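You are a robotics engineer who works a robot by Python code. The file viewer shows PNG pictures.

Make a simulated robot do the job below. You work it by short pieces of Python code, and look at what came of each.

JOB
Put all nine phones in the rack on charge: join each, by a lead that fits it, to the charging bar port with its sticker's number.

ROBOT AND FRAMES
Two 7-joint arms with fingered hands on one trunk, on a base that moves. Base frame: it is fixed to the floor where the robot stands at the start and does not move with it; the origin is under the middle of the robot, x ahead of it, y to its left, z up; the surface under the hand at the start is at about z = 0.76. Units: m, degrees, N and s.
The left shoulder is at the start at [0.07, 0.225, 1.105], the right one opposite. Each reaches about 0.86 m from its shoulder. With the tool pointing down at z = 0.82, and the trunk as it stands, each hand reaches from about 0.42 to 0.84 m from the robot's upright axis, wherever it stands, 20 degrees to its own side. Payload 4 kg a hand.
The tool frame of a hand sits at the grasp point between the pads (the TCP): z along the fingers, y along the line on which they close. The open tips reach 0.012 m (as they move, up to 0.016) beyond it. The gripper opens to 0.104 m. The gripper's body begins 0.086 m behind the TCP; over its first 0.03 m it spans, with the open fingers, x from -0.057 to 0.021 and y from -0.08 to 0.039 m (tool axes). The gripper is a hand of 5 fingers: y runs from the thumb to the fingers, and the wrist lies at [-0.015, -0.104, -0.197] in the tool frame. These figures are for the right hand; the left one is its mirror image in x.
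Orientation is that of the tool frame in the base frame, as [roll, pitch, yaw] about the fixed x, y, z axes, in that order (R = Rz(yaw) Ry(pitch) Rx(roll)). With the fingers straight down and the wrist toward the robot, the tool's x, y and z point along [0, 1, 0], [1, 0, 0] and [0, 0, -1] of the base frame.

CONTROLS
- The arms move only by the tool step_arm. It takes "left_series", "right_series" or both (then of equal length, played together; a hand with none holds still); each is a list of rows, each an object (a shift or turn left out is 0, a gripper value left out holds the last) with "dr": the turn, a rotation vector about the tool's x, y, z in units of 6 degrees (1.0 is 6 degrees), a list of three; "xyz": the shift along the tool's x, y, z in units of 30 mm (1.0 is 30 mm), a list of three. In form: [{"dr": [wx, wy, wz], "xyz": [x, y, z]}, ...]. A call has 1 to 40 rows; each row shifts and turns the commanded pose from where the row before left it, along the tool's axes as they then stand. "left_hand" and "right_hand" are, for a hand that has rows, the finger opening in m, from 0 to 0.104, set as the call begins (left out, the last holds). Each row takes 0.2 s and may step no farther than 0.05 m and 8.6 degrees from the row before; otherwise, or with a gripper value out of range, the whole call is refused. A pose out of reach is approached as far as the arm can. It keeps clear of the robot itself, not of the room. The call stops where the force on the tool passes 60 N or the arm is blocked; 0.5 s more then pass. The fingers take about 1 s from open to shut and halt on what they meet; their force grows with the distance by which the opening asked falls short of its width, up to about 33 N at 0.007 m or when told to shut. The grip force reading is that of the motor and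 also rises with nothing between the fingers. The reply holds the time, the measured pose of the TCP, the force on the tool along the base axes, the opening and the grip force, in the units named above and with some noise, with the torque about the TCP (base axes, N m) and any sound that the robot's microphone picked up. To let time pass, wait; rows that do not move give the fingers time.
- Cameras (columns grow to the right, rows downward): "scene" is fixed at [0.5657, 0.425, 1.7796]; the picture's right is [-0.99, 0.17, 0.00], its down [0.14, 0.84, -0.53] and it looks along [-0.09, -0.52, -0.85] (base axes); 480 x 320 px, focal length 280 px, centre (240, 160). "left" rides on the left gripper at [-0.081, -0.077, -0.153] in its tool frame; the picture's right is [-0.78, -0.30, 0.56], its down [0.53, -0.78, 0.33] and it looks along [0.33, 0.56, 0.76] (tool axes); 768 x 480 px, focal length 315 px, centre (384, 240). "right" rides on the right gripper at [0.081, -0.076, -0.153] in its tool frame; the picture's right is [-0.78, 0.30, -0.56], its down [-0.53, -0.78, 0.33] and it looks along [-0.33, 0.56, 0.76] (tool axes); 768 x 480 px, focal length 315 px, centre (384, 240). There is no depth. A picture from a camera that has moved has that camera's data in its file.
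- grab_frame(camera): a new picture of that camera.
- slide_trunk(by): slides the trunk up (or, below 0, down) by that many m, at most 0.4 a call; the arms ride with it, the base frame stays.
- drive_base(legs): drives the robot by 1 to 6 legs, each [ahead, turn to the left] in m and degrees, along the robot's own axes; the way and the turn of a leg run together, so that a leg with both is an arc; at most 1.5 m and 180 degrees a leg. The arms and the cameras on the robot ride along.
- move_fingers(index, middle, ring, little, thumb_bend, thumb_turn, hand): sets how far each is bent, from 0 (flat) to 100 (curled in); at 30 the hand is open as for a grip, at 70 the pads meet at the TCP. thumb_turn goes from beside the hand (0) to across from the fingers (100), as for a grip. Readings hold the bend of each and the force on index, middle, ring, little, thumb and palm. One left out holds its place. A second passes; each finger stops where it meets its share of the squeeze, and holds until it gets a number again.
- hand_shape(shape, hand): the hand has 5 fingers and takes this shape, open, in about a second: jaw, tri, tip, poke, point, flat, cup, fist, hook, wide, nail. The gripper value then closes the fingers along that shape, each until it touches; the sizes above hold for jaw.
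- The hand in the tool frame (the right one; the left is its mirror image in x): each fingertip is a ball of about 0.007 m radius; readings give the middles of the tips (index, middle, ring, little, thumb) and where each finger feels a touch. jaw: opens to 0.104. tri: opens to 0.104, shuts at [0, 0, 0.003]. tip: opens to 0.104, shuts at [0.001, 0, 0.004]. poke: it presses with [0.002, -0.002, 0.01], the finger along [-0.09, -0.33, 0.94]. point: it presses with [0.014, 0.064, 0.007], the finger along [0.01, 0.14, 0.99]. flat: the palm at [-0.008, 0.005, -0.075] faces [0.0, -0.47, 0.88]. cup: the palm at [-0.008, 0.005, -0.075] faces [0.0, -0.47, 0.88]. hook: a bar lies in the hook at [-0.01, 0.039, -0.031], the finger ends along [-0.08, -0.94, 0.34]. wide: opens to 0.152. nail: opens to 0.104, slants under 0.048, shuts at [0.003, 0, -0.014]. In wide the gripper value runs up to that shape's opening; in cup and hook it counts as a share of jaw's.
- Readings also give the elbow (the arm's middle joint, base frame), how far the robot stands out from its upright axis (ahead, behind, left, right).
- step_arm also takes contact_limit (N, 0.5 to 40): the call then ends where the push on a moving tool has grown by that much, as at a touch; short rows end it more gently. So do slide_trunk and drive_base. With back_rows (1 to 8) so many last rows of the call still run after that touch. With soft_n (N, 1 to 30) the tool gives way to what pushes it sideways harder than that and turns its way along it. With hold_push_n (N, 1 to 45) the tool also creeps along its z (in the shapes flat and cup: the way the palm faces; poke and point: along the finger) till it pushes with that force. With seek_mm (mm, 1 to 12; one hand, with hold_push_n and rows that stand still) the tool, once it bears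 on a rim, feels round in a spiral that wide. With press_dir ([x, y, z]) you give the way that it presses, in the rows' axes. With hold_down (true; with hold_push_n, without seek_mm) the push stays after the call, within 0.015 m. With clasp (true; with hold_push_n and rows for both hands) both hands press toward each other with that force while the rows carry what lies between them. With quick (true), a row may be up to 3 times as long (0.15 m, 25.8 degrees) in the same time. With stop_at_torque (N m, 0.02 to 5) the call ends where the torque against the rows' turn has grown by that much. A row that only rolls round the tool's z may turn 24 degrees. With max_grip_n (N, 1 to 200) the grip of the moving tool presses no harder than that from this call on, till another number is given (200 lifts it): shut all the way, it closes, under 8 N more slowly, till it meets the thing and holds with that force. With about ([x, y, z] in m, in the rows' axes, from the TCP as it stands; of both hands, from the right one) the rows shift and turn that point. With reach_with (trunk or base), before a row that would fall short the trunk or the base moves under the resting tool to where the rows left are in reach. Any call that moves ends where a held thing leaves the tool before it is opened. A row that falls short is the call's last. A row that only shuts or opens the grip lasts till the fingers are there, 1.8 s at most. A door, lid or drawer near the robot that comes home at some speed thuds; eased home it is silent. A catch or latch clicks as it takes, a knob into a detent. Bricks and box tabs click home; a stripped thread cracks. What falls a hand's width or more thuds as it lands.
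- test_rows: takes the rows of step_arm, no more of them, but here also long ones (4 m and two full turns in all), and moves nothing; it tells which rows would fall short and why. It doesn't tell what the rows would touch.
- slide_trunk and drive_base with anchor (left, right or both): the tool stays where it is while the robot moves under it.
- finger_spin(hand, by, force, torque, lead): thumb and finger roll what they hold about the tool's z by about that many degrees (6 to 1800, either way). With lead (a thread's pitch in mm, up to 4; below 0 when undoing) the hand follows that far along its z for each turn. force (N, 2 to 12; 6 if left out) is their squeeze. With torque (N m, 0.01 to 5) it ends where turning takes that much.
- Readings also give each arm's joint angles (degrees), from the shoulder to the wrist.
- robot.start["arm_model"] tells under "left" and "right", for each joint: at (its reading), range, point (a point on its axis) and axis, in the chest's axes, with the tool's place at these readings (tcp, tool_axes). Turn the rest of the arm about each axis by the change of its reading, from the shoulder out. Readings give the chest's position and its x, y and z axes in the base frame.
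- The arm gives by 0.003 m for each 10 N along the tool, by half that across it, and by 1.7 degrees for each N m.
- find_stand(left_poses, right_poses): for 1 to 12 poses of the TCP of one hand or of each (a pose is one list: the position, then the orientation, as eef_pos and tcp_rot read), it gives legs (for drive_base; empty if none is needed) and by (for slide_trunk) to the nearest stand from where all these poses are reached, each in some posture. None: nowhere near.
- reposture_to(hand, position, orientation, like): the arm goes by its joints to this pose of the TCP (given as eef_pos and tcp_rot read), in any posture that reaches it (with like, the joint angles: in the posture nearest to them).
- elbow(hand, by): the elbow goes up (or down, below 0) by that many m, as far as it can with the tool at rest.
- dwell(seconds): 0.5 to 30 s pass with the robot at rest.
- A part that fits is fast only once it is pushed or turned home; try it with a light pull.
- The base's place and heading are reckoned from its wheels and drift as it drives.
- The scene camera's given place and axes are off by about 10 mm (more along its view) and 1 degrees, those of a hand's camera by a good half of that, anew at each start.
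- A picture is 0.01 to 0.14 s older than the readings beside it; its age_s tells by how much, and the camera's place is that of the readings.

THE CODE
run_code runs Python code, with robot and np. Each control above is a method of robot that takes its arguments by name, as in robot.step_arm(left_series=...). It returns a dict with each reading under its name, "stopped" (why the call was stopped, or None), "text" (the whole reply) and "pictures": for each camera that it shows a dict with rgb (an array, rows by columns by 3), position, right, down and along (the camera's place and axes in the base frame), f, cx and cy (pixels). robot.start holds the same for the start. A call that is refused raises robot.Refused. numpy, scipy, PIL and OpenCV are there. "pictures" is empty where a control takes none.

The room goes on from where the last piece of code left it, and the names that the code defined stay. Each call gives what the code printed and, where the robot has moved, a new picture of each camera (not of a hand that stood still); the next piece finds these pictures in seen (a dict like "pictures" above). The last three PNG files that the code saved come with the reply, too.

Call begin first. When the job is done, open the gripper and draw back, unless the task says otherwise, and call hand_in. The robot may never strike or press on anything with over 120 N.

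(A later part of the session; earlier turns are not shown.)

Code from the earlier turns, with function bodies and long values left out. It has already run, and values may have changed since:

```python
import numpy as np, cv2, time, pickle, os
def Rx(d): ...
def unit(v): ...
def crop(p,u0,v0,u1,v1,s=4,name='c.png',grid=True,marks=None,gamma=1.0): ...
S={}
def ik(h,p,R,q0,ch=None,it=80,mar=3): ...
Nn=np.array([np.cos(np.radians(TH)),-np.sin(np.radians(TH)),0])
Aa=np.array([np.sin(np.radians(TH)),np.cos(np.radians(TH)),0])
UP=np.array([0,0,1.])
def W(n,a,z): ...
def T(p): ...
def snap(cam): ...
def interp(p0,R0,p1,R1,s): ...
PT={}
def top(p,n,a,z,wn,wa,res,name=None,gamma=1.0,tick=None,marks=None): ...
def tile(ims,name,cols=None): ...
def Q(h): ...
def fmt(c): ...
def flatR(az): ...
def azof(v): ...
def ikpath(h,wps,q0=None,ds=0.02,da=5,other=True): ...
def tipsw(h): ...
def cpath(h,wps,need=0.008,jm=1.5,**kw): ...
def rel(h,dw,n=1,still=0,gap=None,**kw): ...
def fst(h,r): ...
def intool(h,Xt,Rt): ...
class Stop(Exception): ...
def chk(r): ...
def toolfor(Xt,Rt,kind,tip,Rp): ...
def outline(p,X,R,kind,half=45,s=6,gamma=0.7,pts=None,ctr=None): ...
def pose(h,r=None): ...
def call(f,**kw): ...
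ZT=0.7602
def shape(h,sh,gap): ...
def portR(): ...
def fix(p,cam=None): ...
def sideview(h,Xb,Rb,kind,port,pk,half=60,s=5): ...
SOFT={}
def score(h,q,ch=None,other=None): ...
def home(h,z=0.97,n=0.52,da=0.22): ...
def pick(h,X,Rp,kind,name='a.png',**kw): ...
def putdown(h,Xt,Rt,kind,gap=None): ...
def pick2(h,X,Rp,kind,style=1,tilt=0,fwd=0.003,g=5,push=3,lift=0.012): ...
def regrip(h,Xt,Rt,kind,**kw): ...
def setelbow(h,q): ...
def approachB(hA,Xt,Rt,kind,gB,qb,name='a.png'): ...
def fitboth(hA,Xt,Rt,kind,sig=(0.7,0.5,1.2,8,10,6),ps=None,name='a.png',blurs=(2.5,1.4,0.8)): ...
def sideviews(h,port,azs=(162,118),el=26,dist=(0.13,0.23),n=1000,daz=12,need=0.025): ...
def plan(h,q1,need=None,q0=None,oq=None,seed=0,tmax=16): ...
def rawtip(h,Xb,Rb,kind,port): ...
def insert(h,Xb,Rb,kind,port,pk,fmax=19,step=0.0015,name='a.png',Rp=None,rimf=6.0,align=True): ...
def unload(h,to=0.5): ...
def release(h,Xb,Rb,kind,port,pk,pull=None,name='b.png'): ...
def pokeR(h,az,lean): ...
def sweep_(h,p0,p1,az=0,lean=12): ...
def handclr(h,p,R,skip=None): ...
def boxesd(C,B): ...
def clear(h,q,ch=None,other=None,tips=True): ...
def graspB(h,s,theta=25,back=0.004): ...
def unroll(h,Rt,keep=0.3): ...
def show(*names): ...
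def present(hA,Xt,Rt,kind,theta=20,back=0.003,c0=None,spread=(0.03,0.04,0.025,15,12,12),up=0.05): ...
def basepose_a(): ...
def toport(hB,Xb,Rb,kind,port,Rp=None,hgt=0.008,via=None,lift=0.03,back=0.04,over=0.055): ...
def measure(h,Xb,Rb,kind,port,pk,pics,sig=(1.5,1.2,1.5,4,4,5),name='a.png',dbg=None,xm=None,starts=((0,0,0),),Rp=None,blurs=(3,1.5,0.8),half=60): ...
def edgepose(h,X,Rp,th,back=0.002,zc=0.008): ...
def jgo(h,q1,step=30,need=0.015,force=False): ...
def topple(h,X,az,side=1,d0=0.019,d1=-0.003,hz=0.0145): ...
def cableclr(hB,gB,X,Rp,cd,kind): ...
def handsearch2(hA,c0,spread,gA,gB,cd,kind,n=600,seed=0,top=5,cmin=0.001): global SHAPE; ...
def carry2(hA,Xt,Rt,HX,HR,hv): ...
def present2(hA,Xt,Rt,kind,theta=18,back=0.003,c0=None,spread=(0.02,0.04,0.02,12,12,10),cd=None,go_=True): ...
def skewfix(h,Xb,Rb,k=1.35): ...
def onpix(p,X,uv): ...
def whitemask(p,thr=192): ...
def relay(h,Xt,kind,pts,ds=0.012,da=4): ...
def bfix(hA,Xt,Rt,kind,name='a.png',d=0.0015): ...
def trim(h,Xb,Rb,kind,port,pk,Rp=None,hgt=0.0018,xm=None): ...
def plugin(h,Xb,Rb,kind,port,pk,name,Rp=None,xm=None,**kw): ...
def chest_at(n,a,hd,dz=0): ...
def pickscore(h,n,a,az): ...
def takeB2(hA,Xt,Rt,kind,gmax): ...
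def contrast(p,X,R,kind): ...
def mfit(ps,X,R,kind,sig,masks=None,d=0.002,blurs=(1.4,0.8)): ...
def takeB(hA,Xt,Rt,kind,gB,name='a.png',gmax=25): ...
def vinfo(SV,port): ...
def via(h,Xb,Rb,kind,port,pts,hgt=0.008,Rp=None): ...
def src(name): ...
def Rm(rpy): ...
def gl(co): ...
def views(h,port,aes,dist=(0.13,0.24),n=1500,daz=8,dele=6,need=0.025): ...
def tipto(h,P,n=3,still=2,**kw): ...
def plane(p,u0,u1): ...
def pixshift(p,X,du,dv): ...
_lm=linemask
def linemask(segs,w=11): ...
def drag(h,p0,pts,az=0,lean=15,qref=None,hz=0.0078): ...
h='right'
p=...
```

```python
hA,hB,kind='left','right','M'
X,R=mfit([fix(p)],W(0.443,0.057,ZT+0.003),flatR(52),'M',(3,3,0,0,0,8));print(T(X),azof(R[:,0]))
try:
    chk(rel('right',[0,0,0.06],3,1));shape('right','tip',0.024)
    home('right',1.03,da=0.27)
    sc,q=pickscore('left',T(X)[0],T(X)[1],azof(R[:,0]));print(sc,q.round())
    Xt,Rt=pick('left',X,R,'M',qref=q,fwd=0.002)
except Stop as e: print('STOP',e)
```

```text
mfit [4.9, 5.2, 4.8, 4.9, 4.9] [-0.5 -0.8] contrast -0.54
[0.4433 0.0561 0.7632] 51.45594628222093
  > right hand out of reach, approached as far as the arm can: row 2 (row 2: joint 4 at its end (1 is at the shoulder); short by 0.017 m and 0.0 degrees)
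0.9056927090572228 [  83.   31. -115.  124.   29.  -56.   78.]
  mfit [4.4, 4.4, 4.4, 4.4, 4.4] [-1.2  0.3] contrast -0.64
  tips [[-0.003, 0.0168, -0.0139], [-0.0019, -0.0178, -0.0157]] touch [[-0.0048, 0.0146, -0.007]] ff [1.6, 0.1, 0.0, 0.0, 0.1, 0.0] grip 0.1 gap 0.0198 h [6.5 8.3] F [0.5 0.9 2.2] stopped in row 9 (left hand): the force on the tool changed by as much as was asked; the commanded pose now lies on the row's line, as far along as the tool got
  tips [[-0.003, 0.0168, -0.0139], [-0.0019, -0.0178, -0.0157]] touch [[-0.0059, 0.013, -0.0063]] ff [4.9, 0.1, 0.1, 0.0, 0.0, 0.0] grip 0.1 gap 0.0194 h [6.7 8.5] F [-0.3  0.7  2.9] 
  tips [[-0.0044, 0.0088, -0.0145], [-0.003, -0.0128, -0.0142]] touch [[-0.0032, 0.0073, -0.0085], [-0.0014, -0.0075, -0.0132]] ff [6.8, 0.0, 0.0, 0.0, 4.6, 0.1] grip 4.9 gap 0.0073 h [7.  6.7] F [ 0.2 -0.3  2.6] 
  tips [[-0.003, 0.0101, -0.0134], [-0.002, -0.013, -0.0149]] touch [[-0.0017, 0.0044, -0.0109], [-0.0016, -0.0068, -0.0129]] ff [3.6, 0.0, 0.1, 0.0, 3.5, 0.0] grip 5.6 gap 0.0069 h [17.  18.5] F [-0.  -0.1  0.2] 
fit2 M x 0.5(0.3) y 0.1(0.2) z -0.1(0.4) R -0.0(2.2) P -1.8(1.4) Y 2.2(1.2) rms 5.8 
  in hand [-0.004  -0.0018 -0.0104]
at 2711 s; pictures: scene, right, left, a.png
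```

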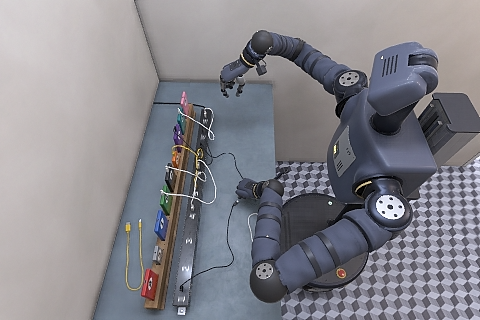

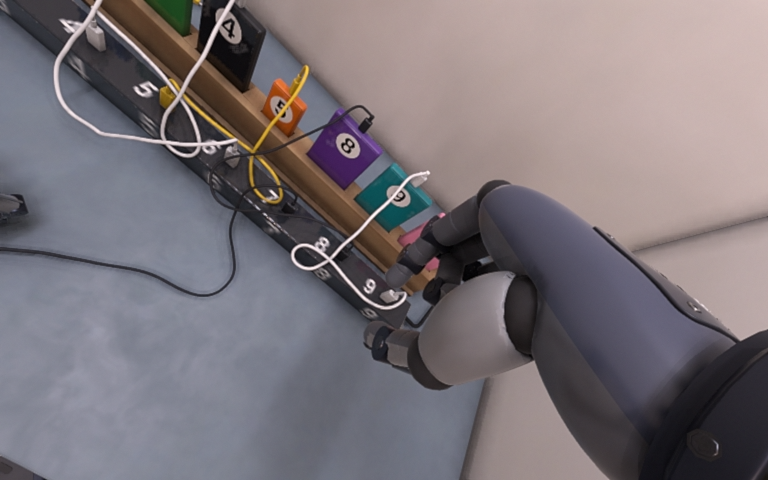

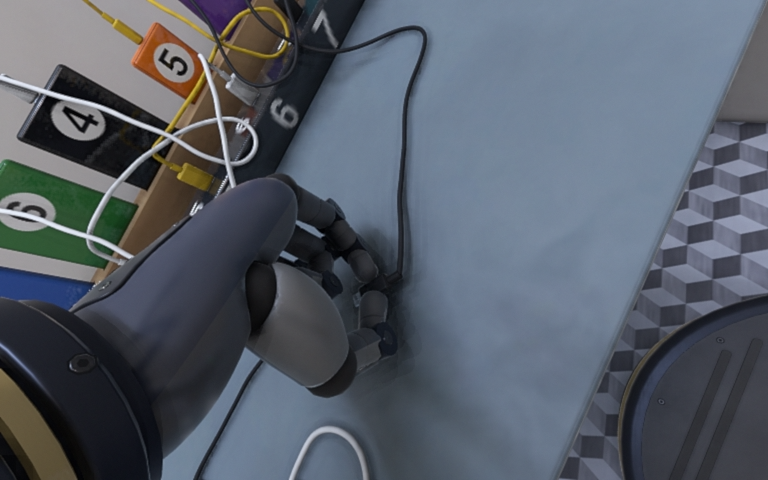

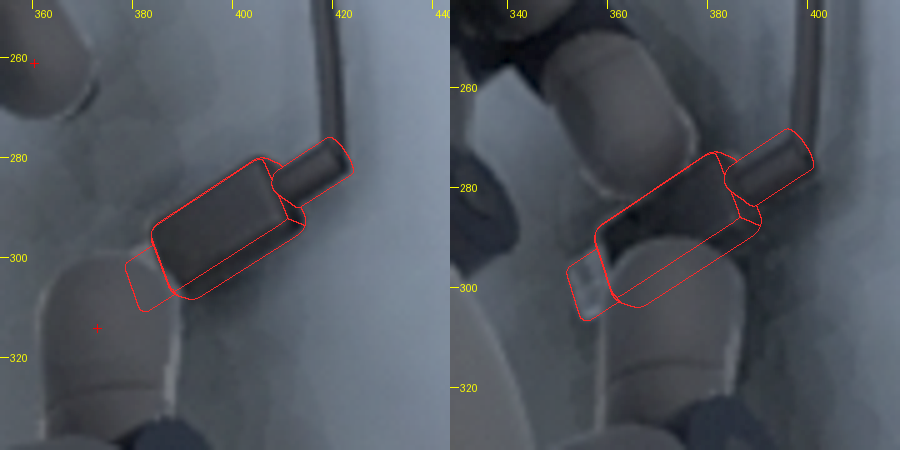

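```python
port,pk=PT['p7'][0],PT['p7'][1];print(T(port),pk)
gB=graspB(hB,1,16,0.004)
for rz in(-15,0,15):
    pi,Ri=toolfor(gB[0],gB[1]@Rx(rz),kind,port,portR());q,ok=ik(hB,pi,Ri,np.array([62,36,-38,82,39,-84,54.]));print(ok,q.round(),fmt(clear(hB,q)))
try:
    Xt,Rt,gB=present2(hA,Xt,Rt,kind,theta=16,back=0.004,c0=[0.51,-0.06,0.93,44,10,-60],spread=(0.012,0.03,0.012,8,8,6),cd=unit(-UP-0.1*Aa+0.2*Nn))
    Xt0,Rt0=Xt,Rt
    Xt,Rt=fitboth(hA,Xt,Rt,kind,sig=(0.7,0.5,0.8,5,5,4),blurs=(1.4,0.8))[:2]
except Stop as e: print('STOP',e)
```

```text
[ 0.7389 -0.3208  0.9182] M
True [ 62.  44. -33.  72.  53. -75.  31.] {'table': 0.17, 'bar': 0.135, 'rack': 0.1, 'phones': 0.016, 'wall': 0.134, 'body': 0.29, 'soft': 0.026}
True [ 64.  43. -33.  63.  64. -74.  10.] {'table': 0.17, 'bar': 0.135, 'rack': 0.1, 'phones': 0.016, 'wall': 0.138, 'body': 0.29, 'soft': 0.026}
True [ 70.  39. -34.  51.  73. -78. -12.] {'table': 0.17, 'bar': 0.136, 'rack': 0.1, 'phones': 0.016, 'wall': 0.127, 'body': 0.287, 'soft': 0.026}
200
  1.10 cc 0.0048 [  0.52   -0.072   0.929  43.903  14.451 -55.869] [ 22.  15. -49. 117.  -3. -29.  43.] [  19.   48.  -19.  109.  129.  -56. -113.] [ 0.54 -0.69  0.48]
  carry {'table': 0.034, 'bar': 0.142, 'rack': 0.187, 'phones': 0.185, 'wall': 0.158, 'body': 0.102, 'other': 0.151, 'jm': 13.284}
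  tips [[-0.0043, 0.0093, -0.014], [-0.0023, -0.012, -0.0146]] touch [[-0.0024, 0.0038, -0.0104], [-0.0015, -0.0074, -0.0122]] ff [3.5, 0.0, 0.0, 0.0, 3.5, 0.0] grip 4.6 gap 0.0064 h [179.7 162.4] F [-0.  -0.3 -0.4] 
fit2 M x -0.4(0.2) y 0.3(0.2) z -1.2(0.3) R 2.2(1.4) P -1.9(0.6) Y -3.0(0.4) rms 8.4 
  in A [-0.0044 -0.002  -0.0092] [ 2.3 -3.7 -0.9]
fit2 M x -0.4(0.1) y 0.0(0.1) z 0.4(0.1) R 0.7(0.9) P 0.5(0.4) Y 0.5(0.4) rms 8.8
at 2730 s; pictures: scene, right, left, a.png
```

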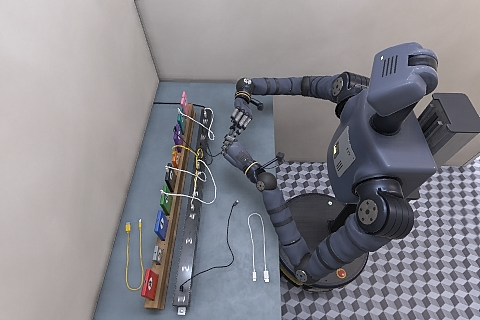

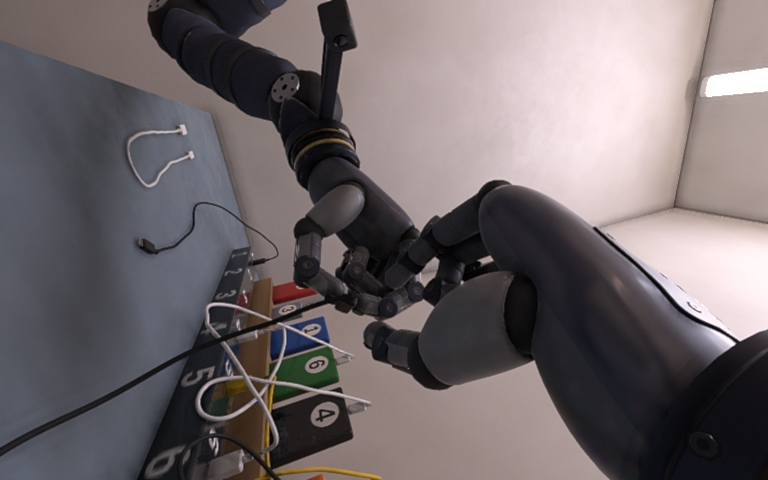

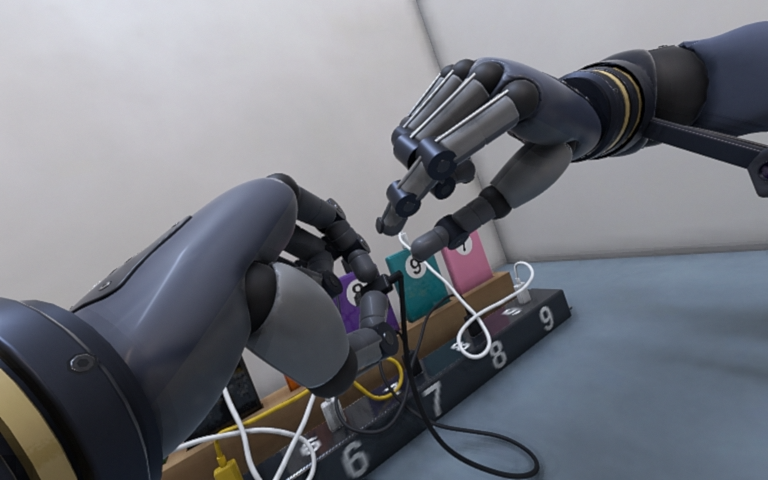

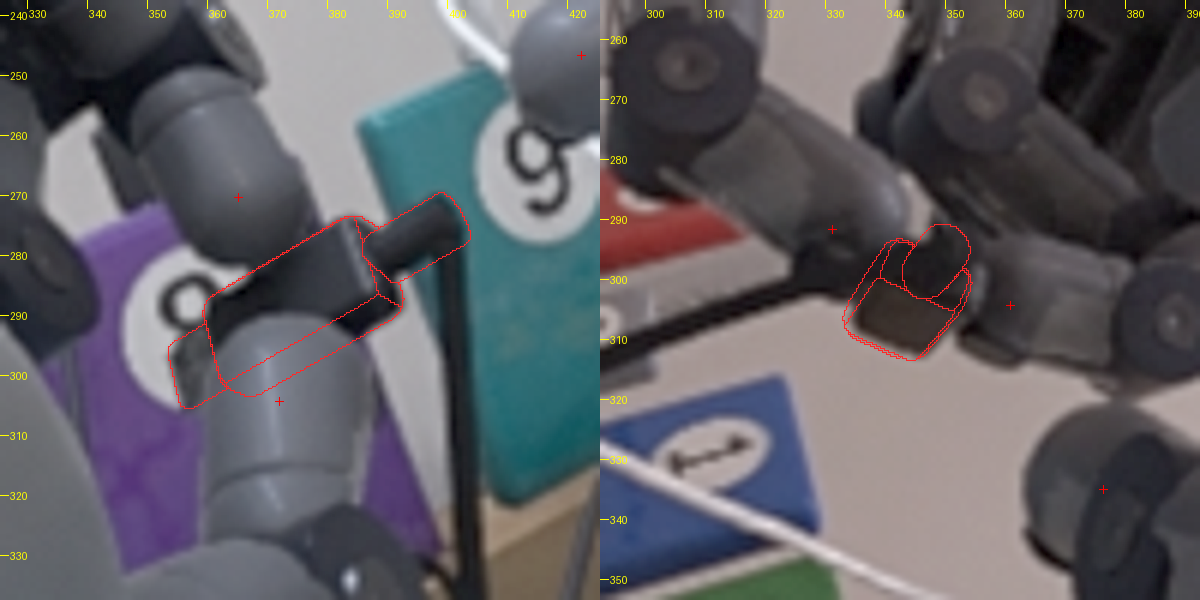

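```python
pR=fix(snap('right'));X,R=intool(hA,Xt,Rt);X1=pixshift(pR,X,0.9,-0.5);print((R.T@(X1-X)*1e3).round(1))
tp,tR=pose(hA);Xt=tR.T@(X1-tp)
try:
    Xb,Rb=takeB(hA,Xt,Rt,kind,gB,gmax=16)
    home(hA,1.04,da=0.16)
    Xb,Rb=skewfix(hB,Xb,Rb,k=0.8);print(Xb);fst(hB,S)
except Stop as e: print('STOP',e)
```

```text
[-0.2 -0.4  0.5]
  tips [[0.0014, 0.0075, 0.0035], [-0.0009, -0.0081, 0.0026]] touch [[0.0014, 0.0026, 0.0031], [0.0015, -0.0028, 0.0032]] ff [6.7, 0.0, 0.0, 0.0, 6.7, 0.0] grip 7.4 gap 0.003 h [174.2 166.9] F [0.1 0.2 0.2] 
  skew -10.3
[-0.0003 -0.      0.0084]
  tips [[0.0019, 0.0079, 0.0042], [-0.0011, -0.0086, 0.0031]] touch [[0.0016, 0.0028, 0.0036], [0.0011, -0.0029, 0.0029]] ff [6.4, 0.0, 0.0, 0.0, 6.7, 0.1] grip 7.3 gap 0.0026 h [173.8 166.5] F [-0.2  0.1  0.3]
at 2744 s; pictures: scene, right, left, a.png
```

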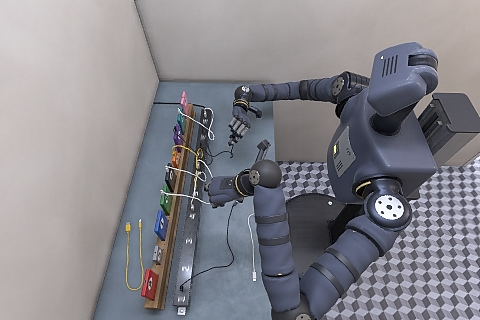

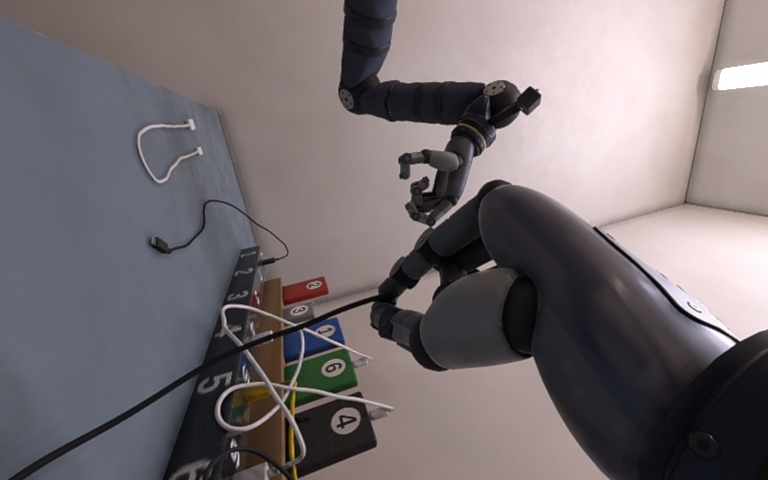

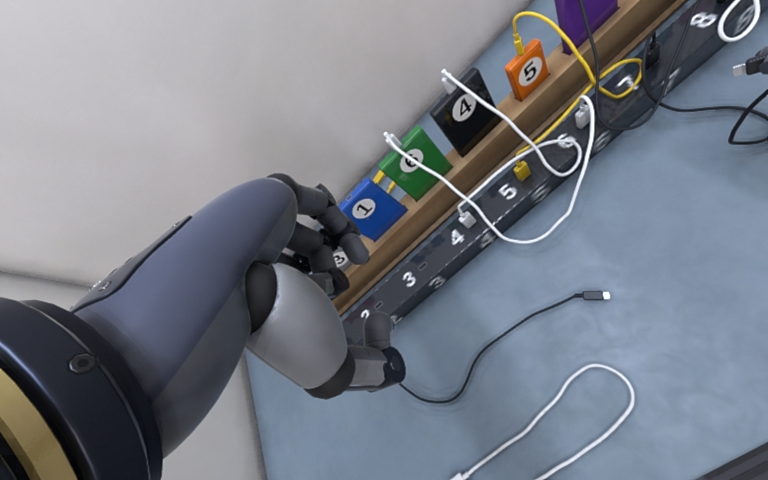

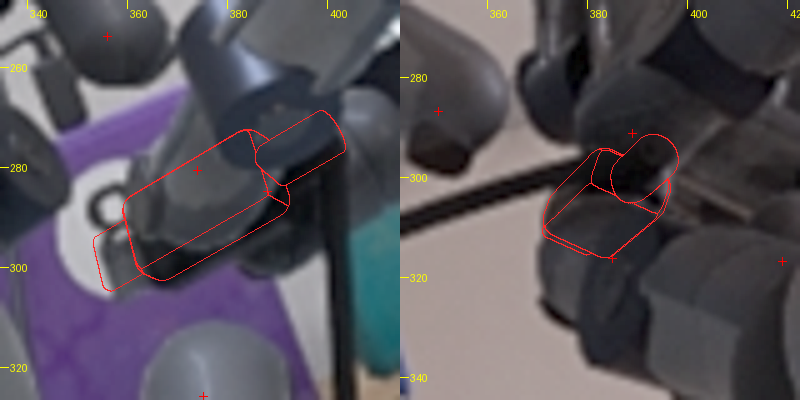

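```python
pi,Ri=toolfor(Xb,Rb,kind,port+[0,0,0.006],portR());p0,R0=pose(hB)
wps=[(W(0.55,-0.14,0.96),interp(p0,R0,pi,Ri,0.35)[1]),(W(0.61,-0.26,0.97),interp(p0,R0,pi,Ri,0.85)[1]),(W(0.67,-0.305,0.975),Ri)]
qs,m=ikpath(hB,wps);print(fmt(m),qs[-1].round())
try:
    if m['wall']<0.025: raise Stop('wall')
    r=chk(cpath(hB,wps,ds=0.012,da=4,still=3));fst(hB,r);print(Q(hB).round())
    p=snap('left');crop(p,400,0,768,260,3,'a.png',gamma=0.8)
except Stop as e: print('STOP',e)
```

```text
{'table': 0.112, 'bar': 0.153, 'rack': 0.17, 'phones': 0.095, 'wall': 0.03, 'body': 0.213, 'other': 0.276, 'jm': 22.864} [ 67.  60. -49.  90.  70. -71.  37.]
  tips [[0.0019, 0.0079, 0.0042], [-0.0011, -0.0086, 0.0031]] touch [[0.001, 0.003, 0.0039], [0.0015, -0.0033, 0.002]] ff [6.5, 0.0, 0.1, 0.1, 6.6, 0.1] grip 7.4 gap 0.0026 h [211.1 211.2] F [ 0.2 -0.1 -0.1] 
[ 67.  60. -49.  90.  70. -71.  38.]
at 2752 s; pictures: scene, right, a.png
```

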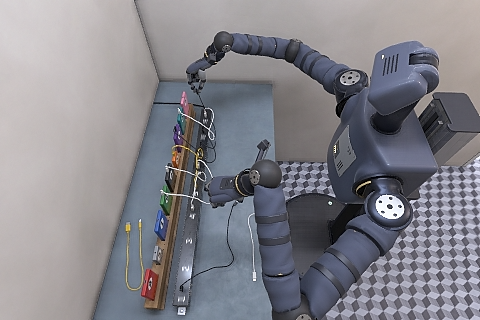

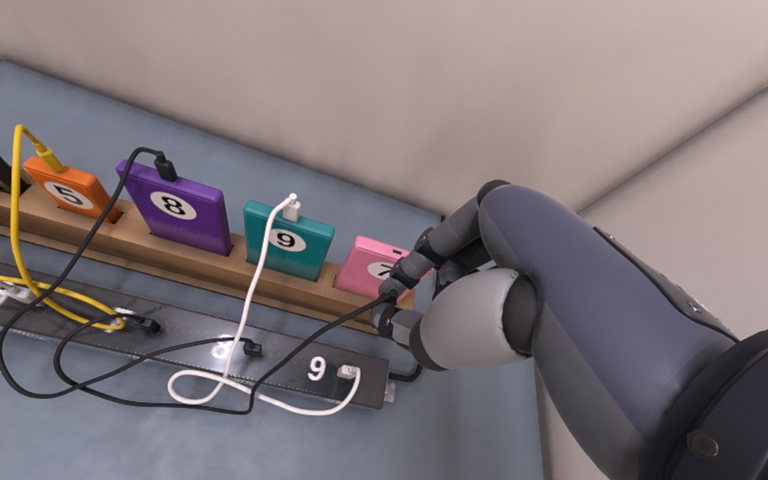

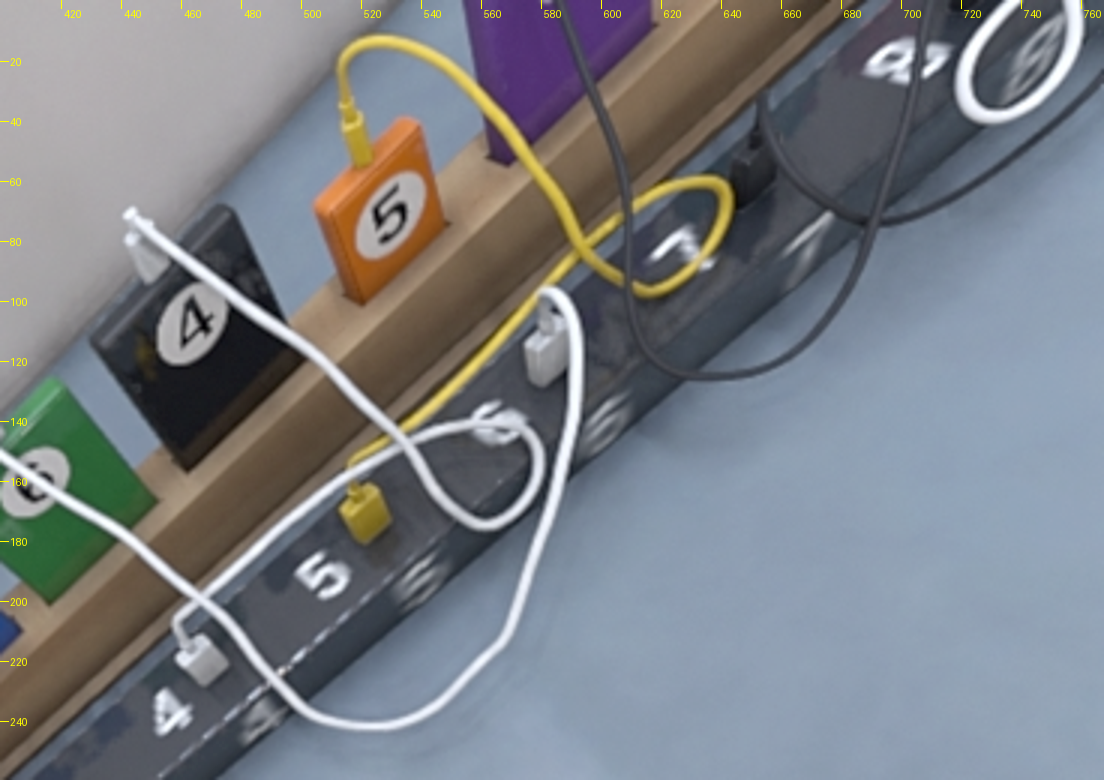

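```python
SOFT['k7']=((0.56,-0.33,0.76),(0.72,-0.05,0.93))
try:
    r=chk(cpath(hB,[(pi+W(-0.01,0,0.025),Ri),(pi+[0,0,0.012],Ri),(pi,Ri)],ds=0.012,da=4,still=3));fst(hB,r);print(Q(hB).round())
    SV=views(hB,port,[(112,28),(158,26)],dist=(0.14,0.28),n=2500,daz=10)
    Xb2,Rb2=measure(hB,Xb,Rb,kind,port,pk,SV,sig=(1.2,1.2,1.2,8,4,5),blurs=(2,0.8),starts=((0,0,0),(0,0,0,-10),(0,0,0,10),(-1,0,0)),half=40)
except Stop as e: print('STOP',e)
```

```text
tips [[0.0019, 0.0079, 0.0042], [-0.0011, -0.0086, 0.0031]] touch [[0.0011, 0.0033, 0.0039], [0.0007, -0.0022, 0.002]] ff [6.6, 0.0, 0.0, 0.0, 6.6, 0.0] grip 7.4 gap 0.0026 h [183.2 183.4] F [-0.2  0.1 -0. ] 
[ 70.  50. -50.  69.  68. -67.  26.]
  view 116 0.252 28.0 [ 88. -10. -90.  62. 128. -30. 167.]
  view 150 0.318 34.0 [ 105.  -10. -115.   81.   18.  -71.  139.]
  rim score 0.44 [-0.9 -0.3 -0.3]
  rim score 0.37 [-1.  -1.  -0.6]
fit2 M x -2.1(0.1) y 3.0(0.1) z -2.4(0.1) R -3.7(0.8) P 5.9(0.4) Y 0.1(0.7) rms 9.3 
fit2 M x -2.1(0.1) y 3.1(0.1) z -1.7(0.1) R 6.4(0.9) P 5.1(0.3) Y -0.7(0.8) rms 9.3 
fit2 M x -2.6(0.1) y 2.9(0.1) z -3.1(0.1) R -12.2(0.8) P 7.1(0.4) Y 1.6(0.7) rms 9.5 
fit2 M x -1.2(0.1) y 2.1(0.1) z -2.0(0.1) R 0.9(0.9) P 1.5(0.4) Y -8.5(0.6) rms 8.6 
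  tip-port mm [-2.13  0.03  6.97] turn n,a,z deg [-8.7  1.6 -1.2] Xb [ 0.002  -0.0023  0.0068]
at 2778 s; pictures: scene, right, left, a.png
```

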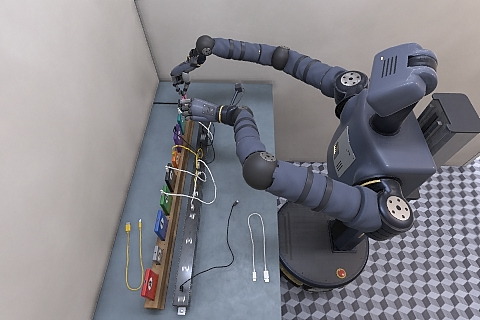

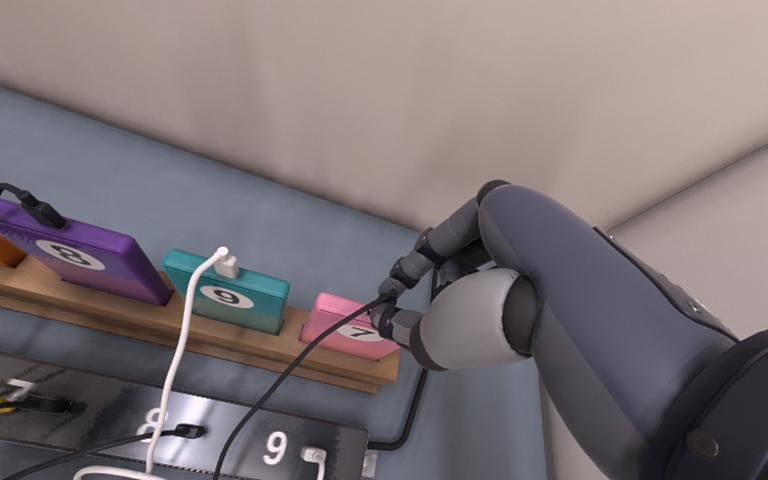

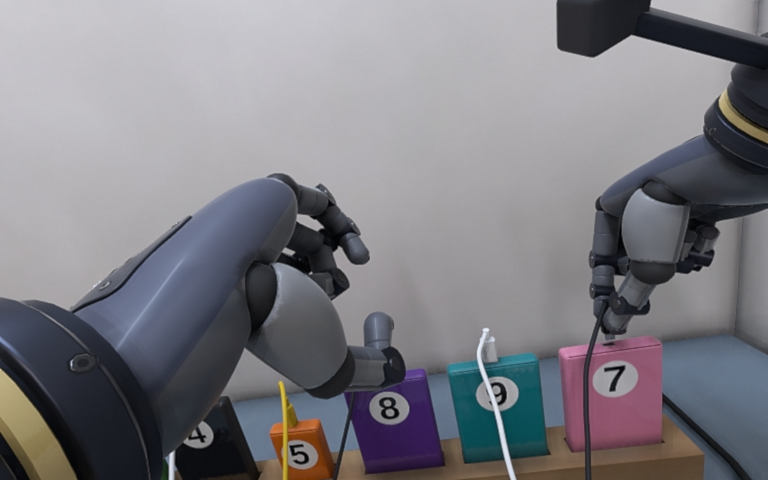

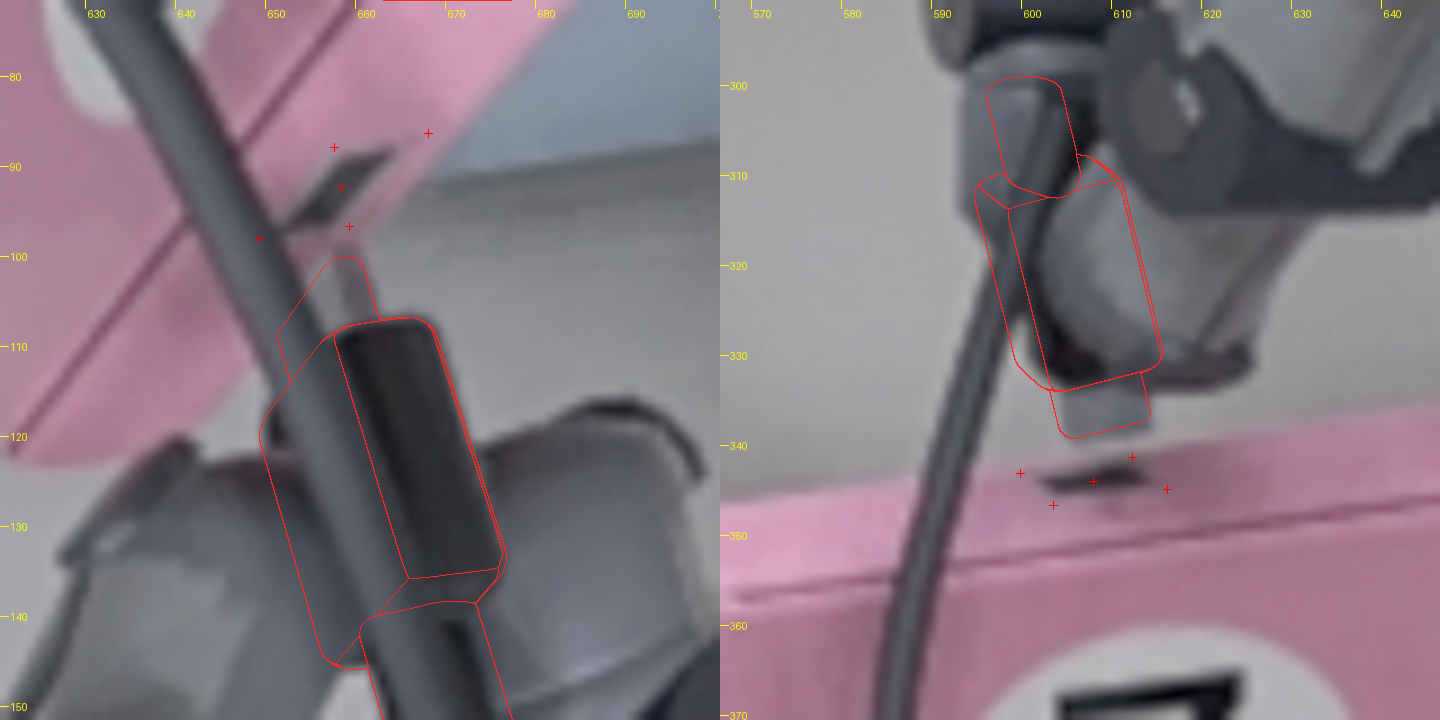

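```python
xm=[[[(634,72),(648,100),(657,120),(666,142),(671,155)]],[[(603,303),(599,320),(593,338),(588,357),(586,372)]]]
def linemask(segs,w=9): return _lm(segs,w)
Xb2,Rb2=measure(hB,Xb,Rb,kind,port,pk,SV,sig=(1.2,1.2,1.2,8,4,4),blurs=(1.6,0.8),starts=((0,0,0),(0,0,0,-10),(0,0,0,10),(-1,0,0),(-1,1,0)),half=40,xm=xm,xr=[(657.7,92.4),(608.2,343.9)])
```

```text
rim score 1.00 [-0.6 -0.2 -0.2]
  rim score 1.00 [-1.  -0.9 -0.7]
fit2 M x -0.4(0.2) y -1.5(0.2) z 0.4(0.1) R 0.8(1.0) P 7.6(0.6) Y 3.0(1.0) rms 7.1 
fit2 M x -0.3(0.1) y -1.5(0.2) z 0.1(0.1) R 9.9(1.1) P 7.4(0.6) Y 3.7(1.2) rms 7.2 
fit2 M x -0.3(0.1) y -1.3(0.2) z 0.6(0.2) R -9.2(1.1) P 7.5(0.8) Y 1.7(1.1) rms 7.2 
fit2 M x 0.1(0.2) y -0.6(0.2) z -0.1(0.1) R 1.5(1.1) P 5.3(0.6) Y -1.3(1.0) rms 6.3 
fit2 M x 0.0(0.1) y -1.4(0.2) z -0.2(0.1) R 0.0(0.9) P 5.1(0.5) Y -1.7(0.9) rms 6.4 
  tip-port mm [-1.23 -0.7   5.57] turn n,a,z deg [-1.4  5.4 -1.8] Xb [-0.0007 -0.0001  0.0074]
at 2778 s; pictures: a.png
```

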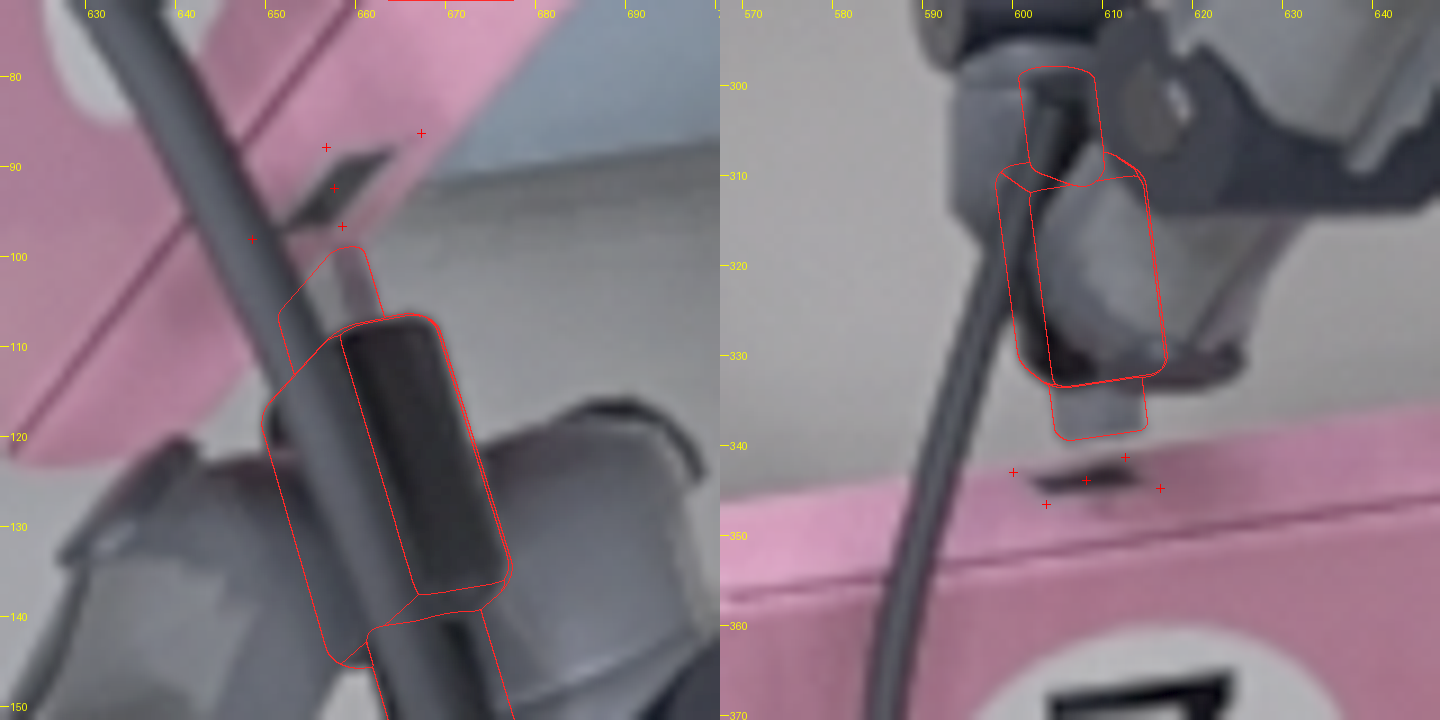

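```python
Xb,Rb=Xb2,Rb2
try:
    im=trim(hB,Xb,Rb,kind,port,pk,xm=xm[1])
    for k in range(4):
        r=rel(hB,[0,0,-0.0012],1,3);F=T(r[hB+'_mean force']);print(rawtip(hB,Xb,Rb,kind,port).round(1),F.round(1))
        if F[2]>3: break
    fst(hB,S)
    tile([im,sideview(hB,Xb,Rb,kind,port,pk,40,7)],'a.png')
except Stop as e: print('STOP',e)
```

```text
trim 0.96 mm along [0.49 0.87 0.  ] rms 8.3
[ 0.4 -0.3  1.3] [-0.1  0.   0.7]
[-0.5  1.8 -0.9] [-0.2 -0.3  1.6]
[-0.5  0.5 -0.8] [-0.  -0.3  2.1]
[-0.2  0.4 -0.8] [0.1 1.  2.9]
  tips [[0.0031, 0.0052, 0.0027], [-0.0053, -0.0079, 0.0021]] touch [[0.0009, 0.002, 0.0037], [-0.0027, -0.0041, 0.002]] ff [16.5, 0.1, 0.0, 0.0, 15.6, 0.1] grip 16.1 gap 0.0016 h [176.5 173.2] F [0.1 1.  2.9]
at 2784 s; pictures: scene, right, a.png
```

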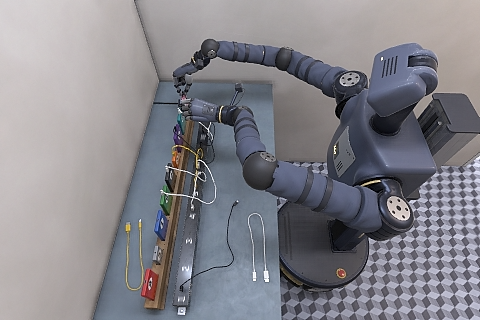

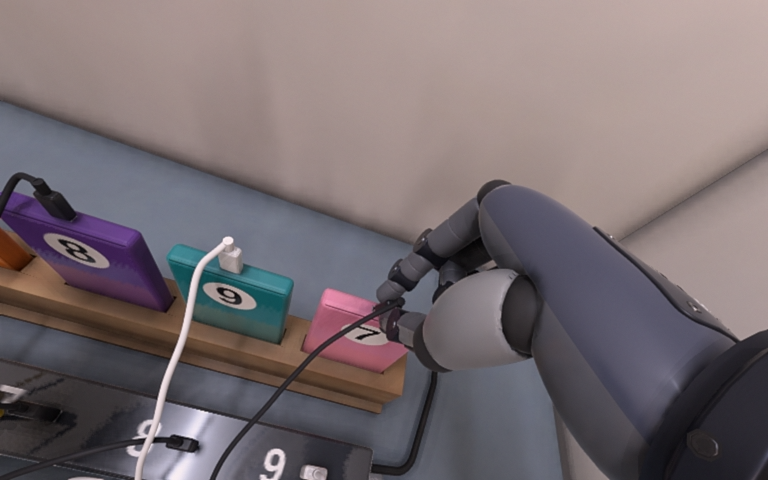

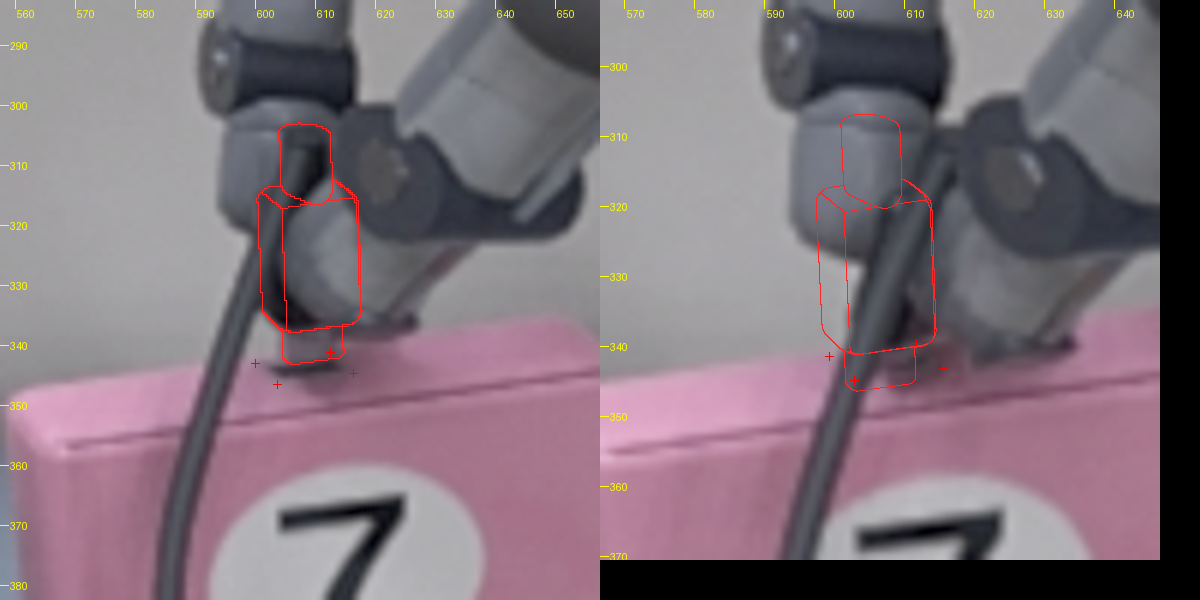

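```python
p1=snap('left');p2=snap('right')
tile([crop(p1,580,290,650,360,10,None,gamma=0.7),crop(p2,360,270,430,340,10,None,gamma=0.6)],'a.png')
fst(hB,S)
```

```text
tips [[0.0031, 0.0052, 0.0027], [-0.0053, -0.0079, 0.0021]] touch [[0.0009, 0.002, 0.0037], [-0.0027, -0.0041, 0.002]] ff [16.5, 0.1, 0.0, 0.0, 15.6, 0.1] grip 16.1 gap 0.0016 h [176.5 173.2] F [0.1 1.  2.9]
at 2784 s; pictures: a.png
```

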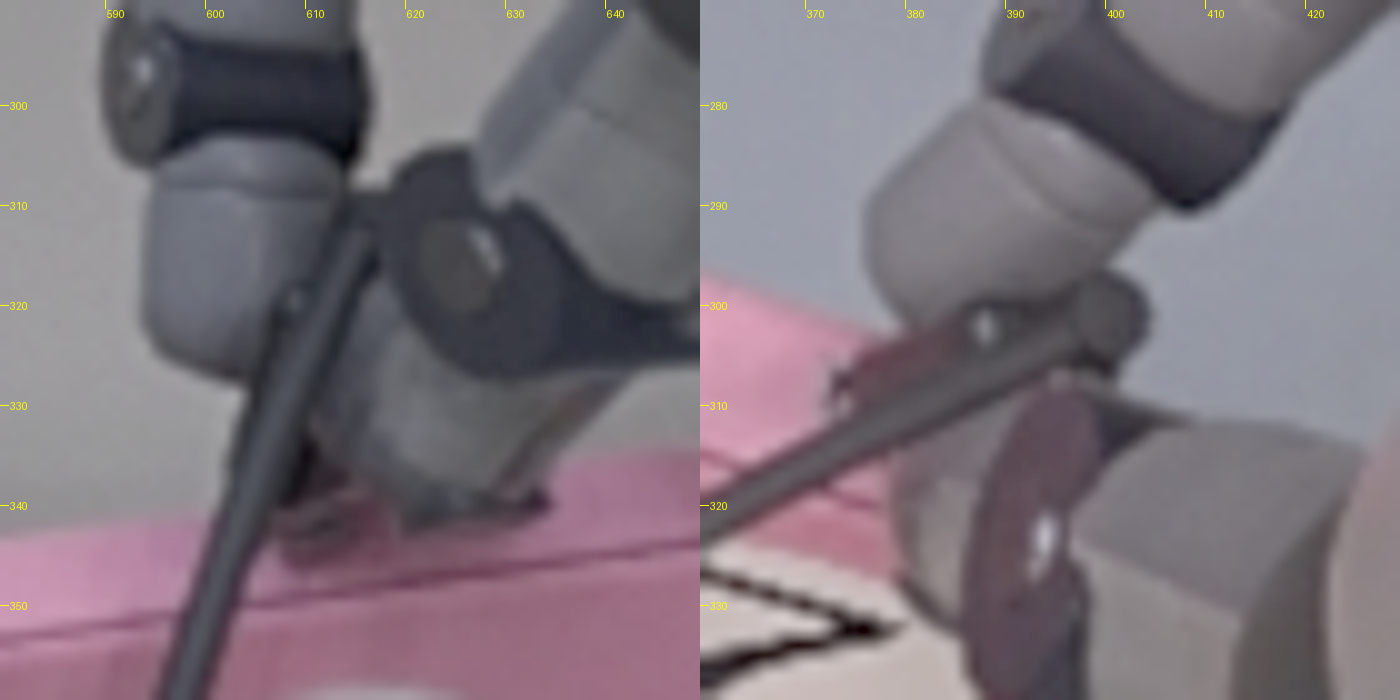

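```python
try:
    r=chk(rel(hB,[0,0,0.004],2,2,max_grip_n=8));fst(hB,r)
    r=chk(rel(hB,W(-0.005,0,0.025),4,1));fst(hB,r)
    p0,R0=pose(hB)
    wps=[(W(0.62,-0.29,0.97),R0),(W(0.53,-0.22,0.93),R0),(W(0.50,-0.15,0.88),R0)]
    qs,m=ikpath(hB,wps);print(fmt(m),qs[-1].round())
except Stop as e: print('STOP',e)
```

```text
tips [[0.0022, 0.0068, 0.0044], [-0.0029, -0.0091, 0.0033]] touch [[0.0002, 0.0033, 0.0041], [-0.0012, -0.0045, 0.0031]] ff [4.8, 0.1, 0.0, 0.1, 5.0, 0.0] grip 3.6 gap 0.0 h [178.8 176.8] F [-0.3  0.4  0.1] 
  tips [[0.0022, 0.0068, 0.0044], [-0.0029, -0.0091, 0.0033]] touch [[0.0011, 0.0025, 0.0038], [-0.0017, -0.0028, 0.0024]] ff [4.8, 0.0, 0.0, 0.0, 4.8, 0.0] grip 3.6 gap 0.0 h [203.8 201.8] F [ 0.3 -0.   0.1] 
{'table': 0.14, 'bar': 0.149, 'rack': 0.16, 'phones': 0.074, 'wall': 0.031, 'body': 0.177, 'other': -0.012, 'jm': 5.903} [ 47.  68. -56. 138.  39. -68.  82.]
at 2787 s; pictures: scene, right
```

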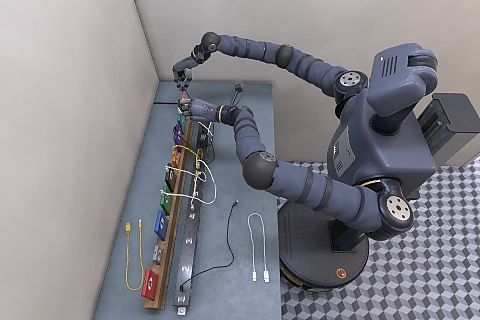

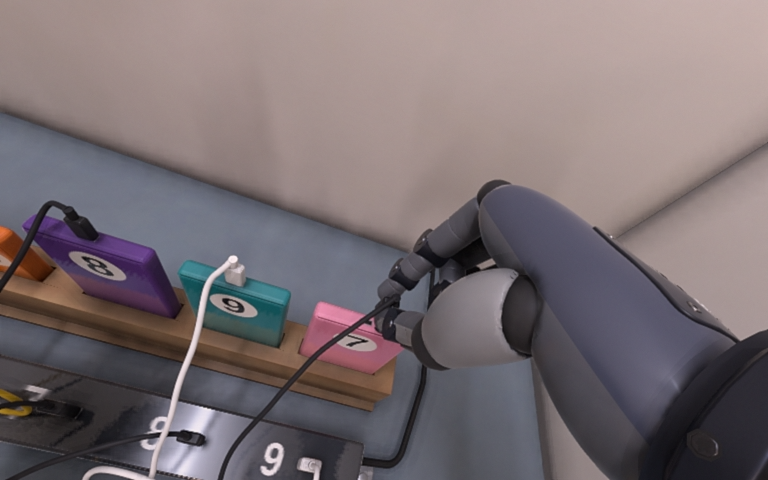

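```python
try:
    r=chk(rel(hB,W(0.005,0,-0.019),4,2));fst(hB,r)
    p1=snap('left');SV=[views(hB,port,[(112,26)],dist=(0.14,0.28),n=2500,daz=10)[0],p1]
    Xw,Rw=intool(hB,Xb,Rb)
    tile([outline(fix(q),Xw,Rw,kind,40,9) for q in SV],'a.png')
except Stop as e: print('STOP',e)
```

```text
tips [[0.0022, 0.0068, 0.0044], [-0.0029, -0.0091, 0.0033]] touch [[0.0012, 0.0032, 0.0038], [-0.0015, -0.0033, 0.003]] ff [4.8, 0.1, 0.0, 0.0, 4.8, 0.1] grip 3.6 gap 0.0 h [184.8 182.8] F [ 0.2 -0.4  0. ] 
  view 107 0.248 28.0 [ 86. -10. -87.  55. 121. -43. 159.]
at 2801 s; pictures: scene, right, left, a.png
```

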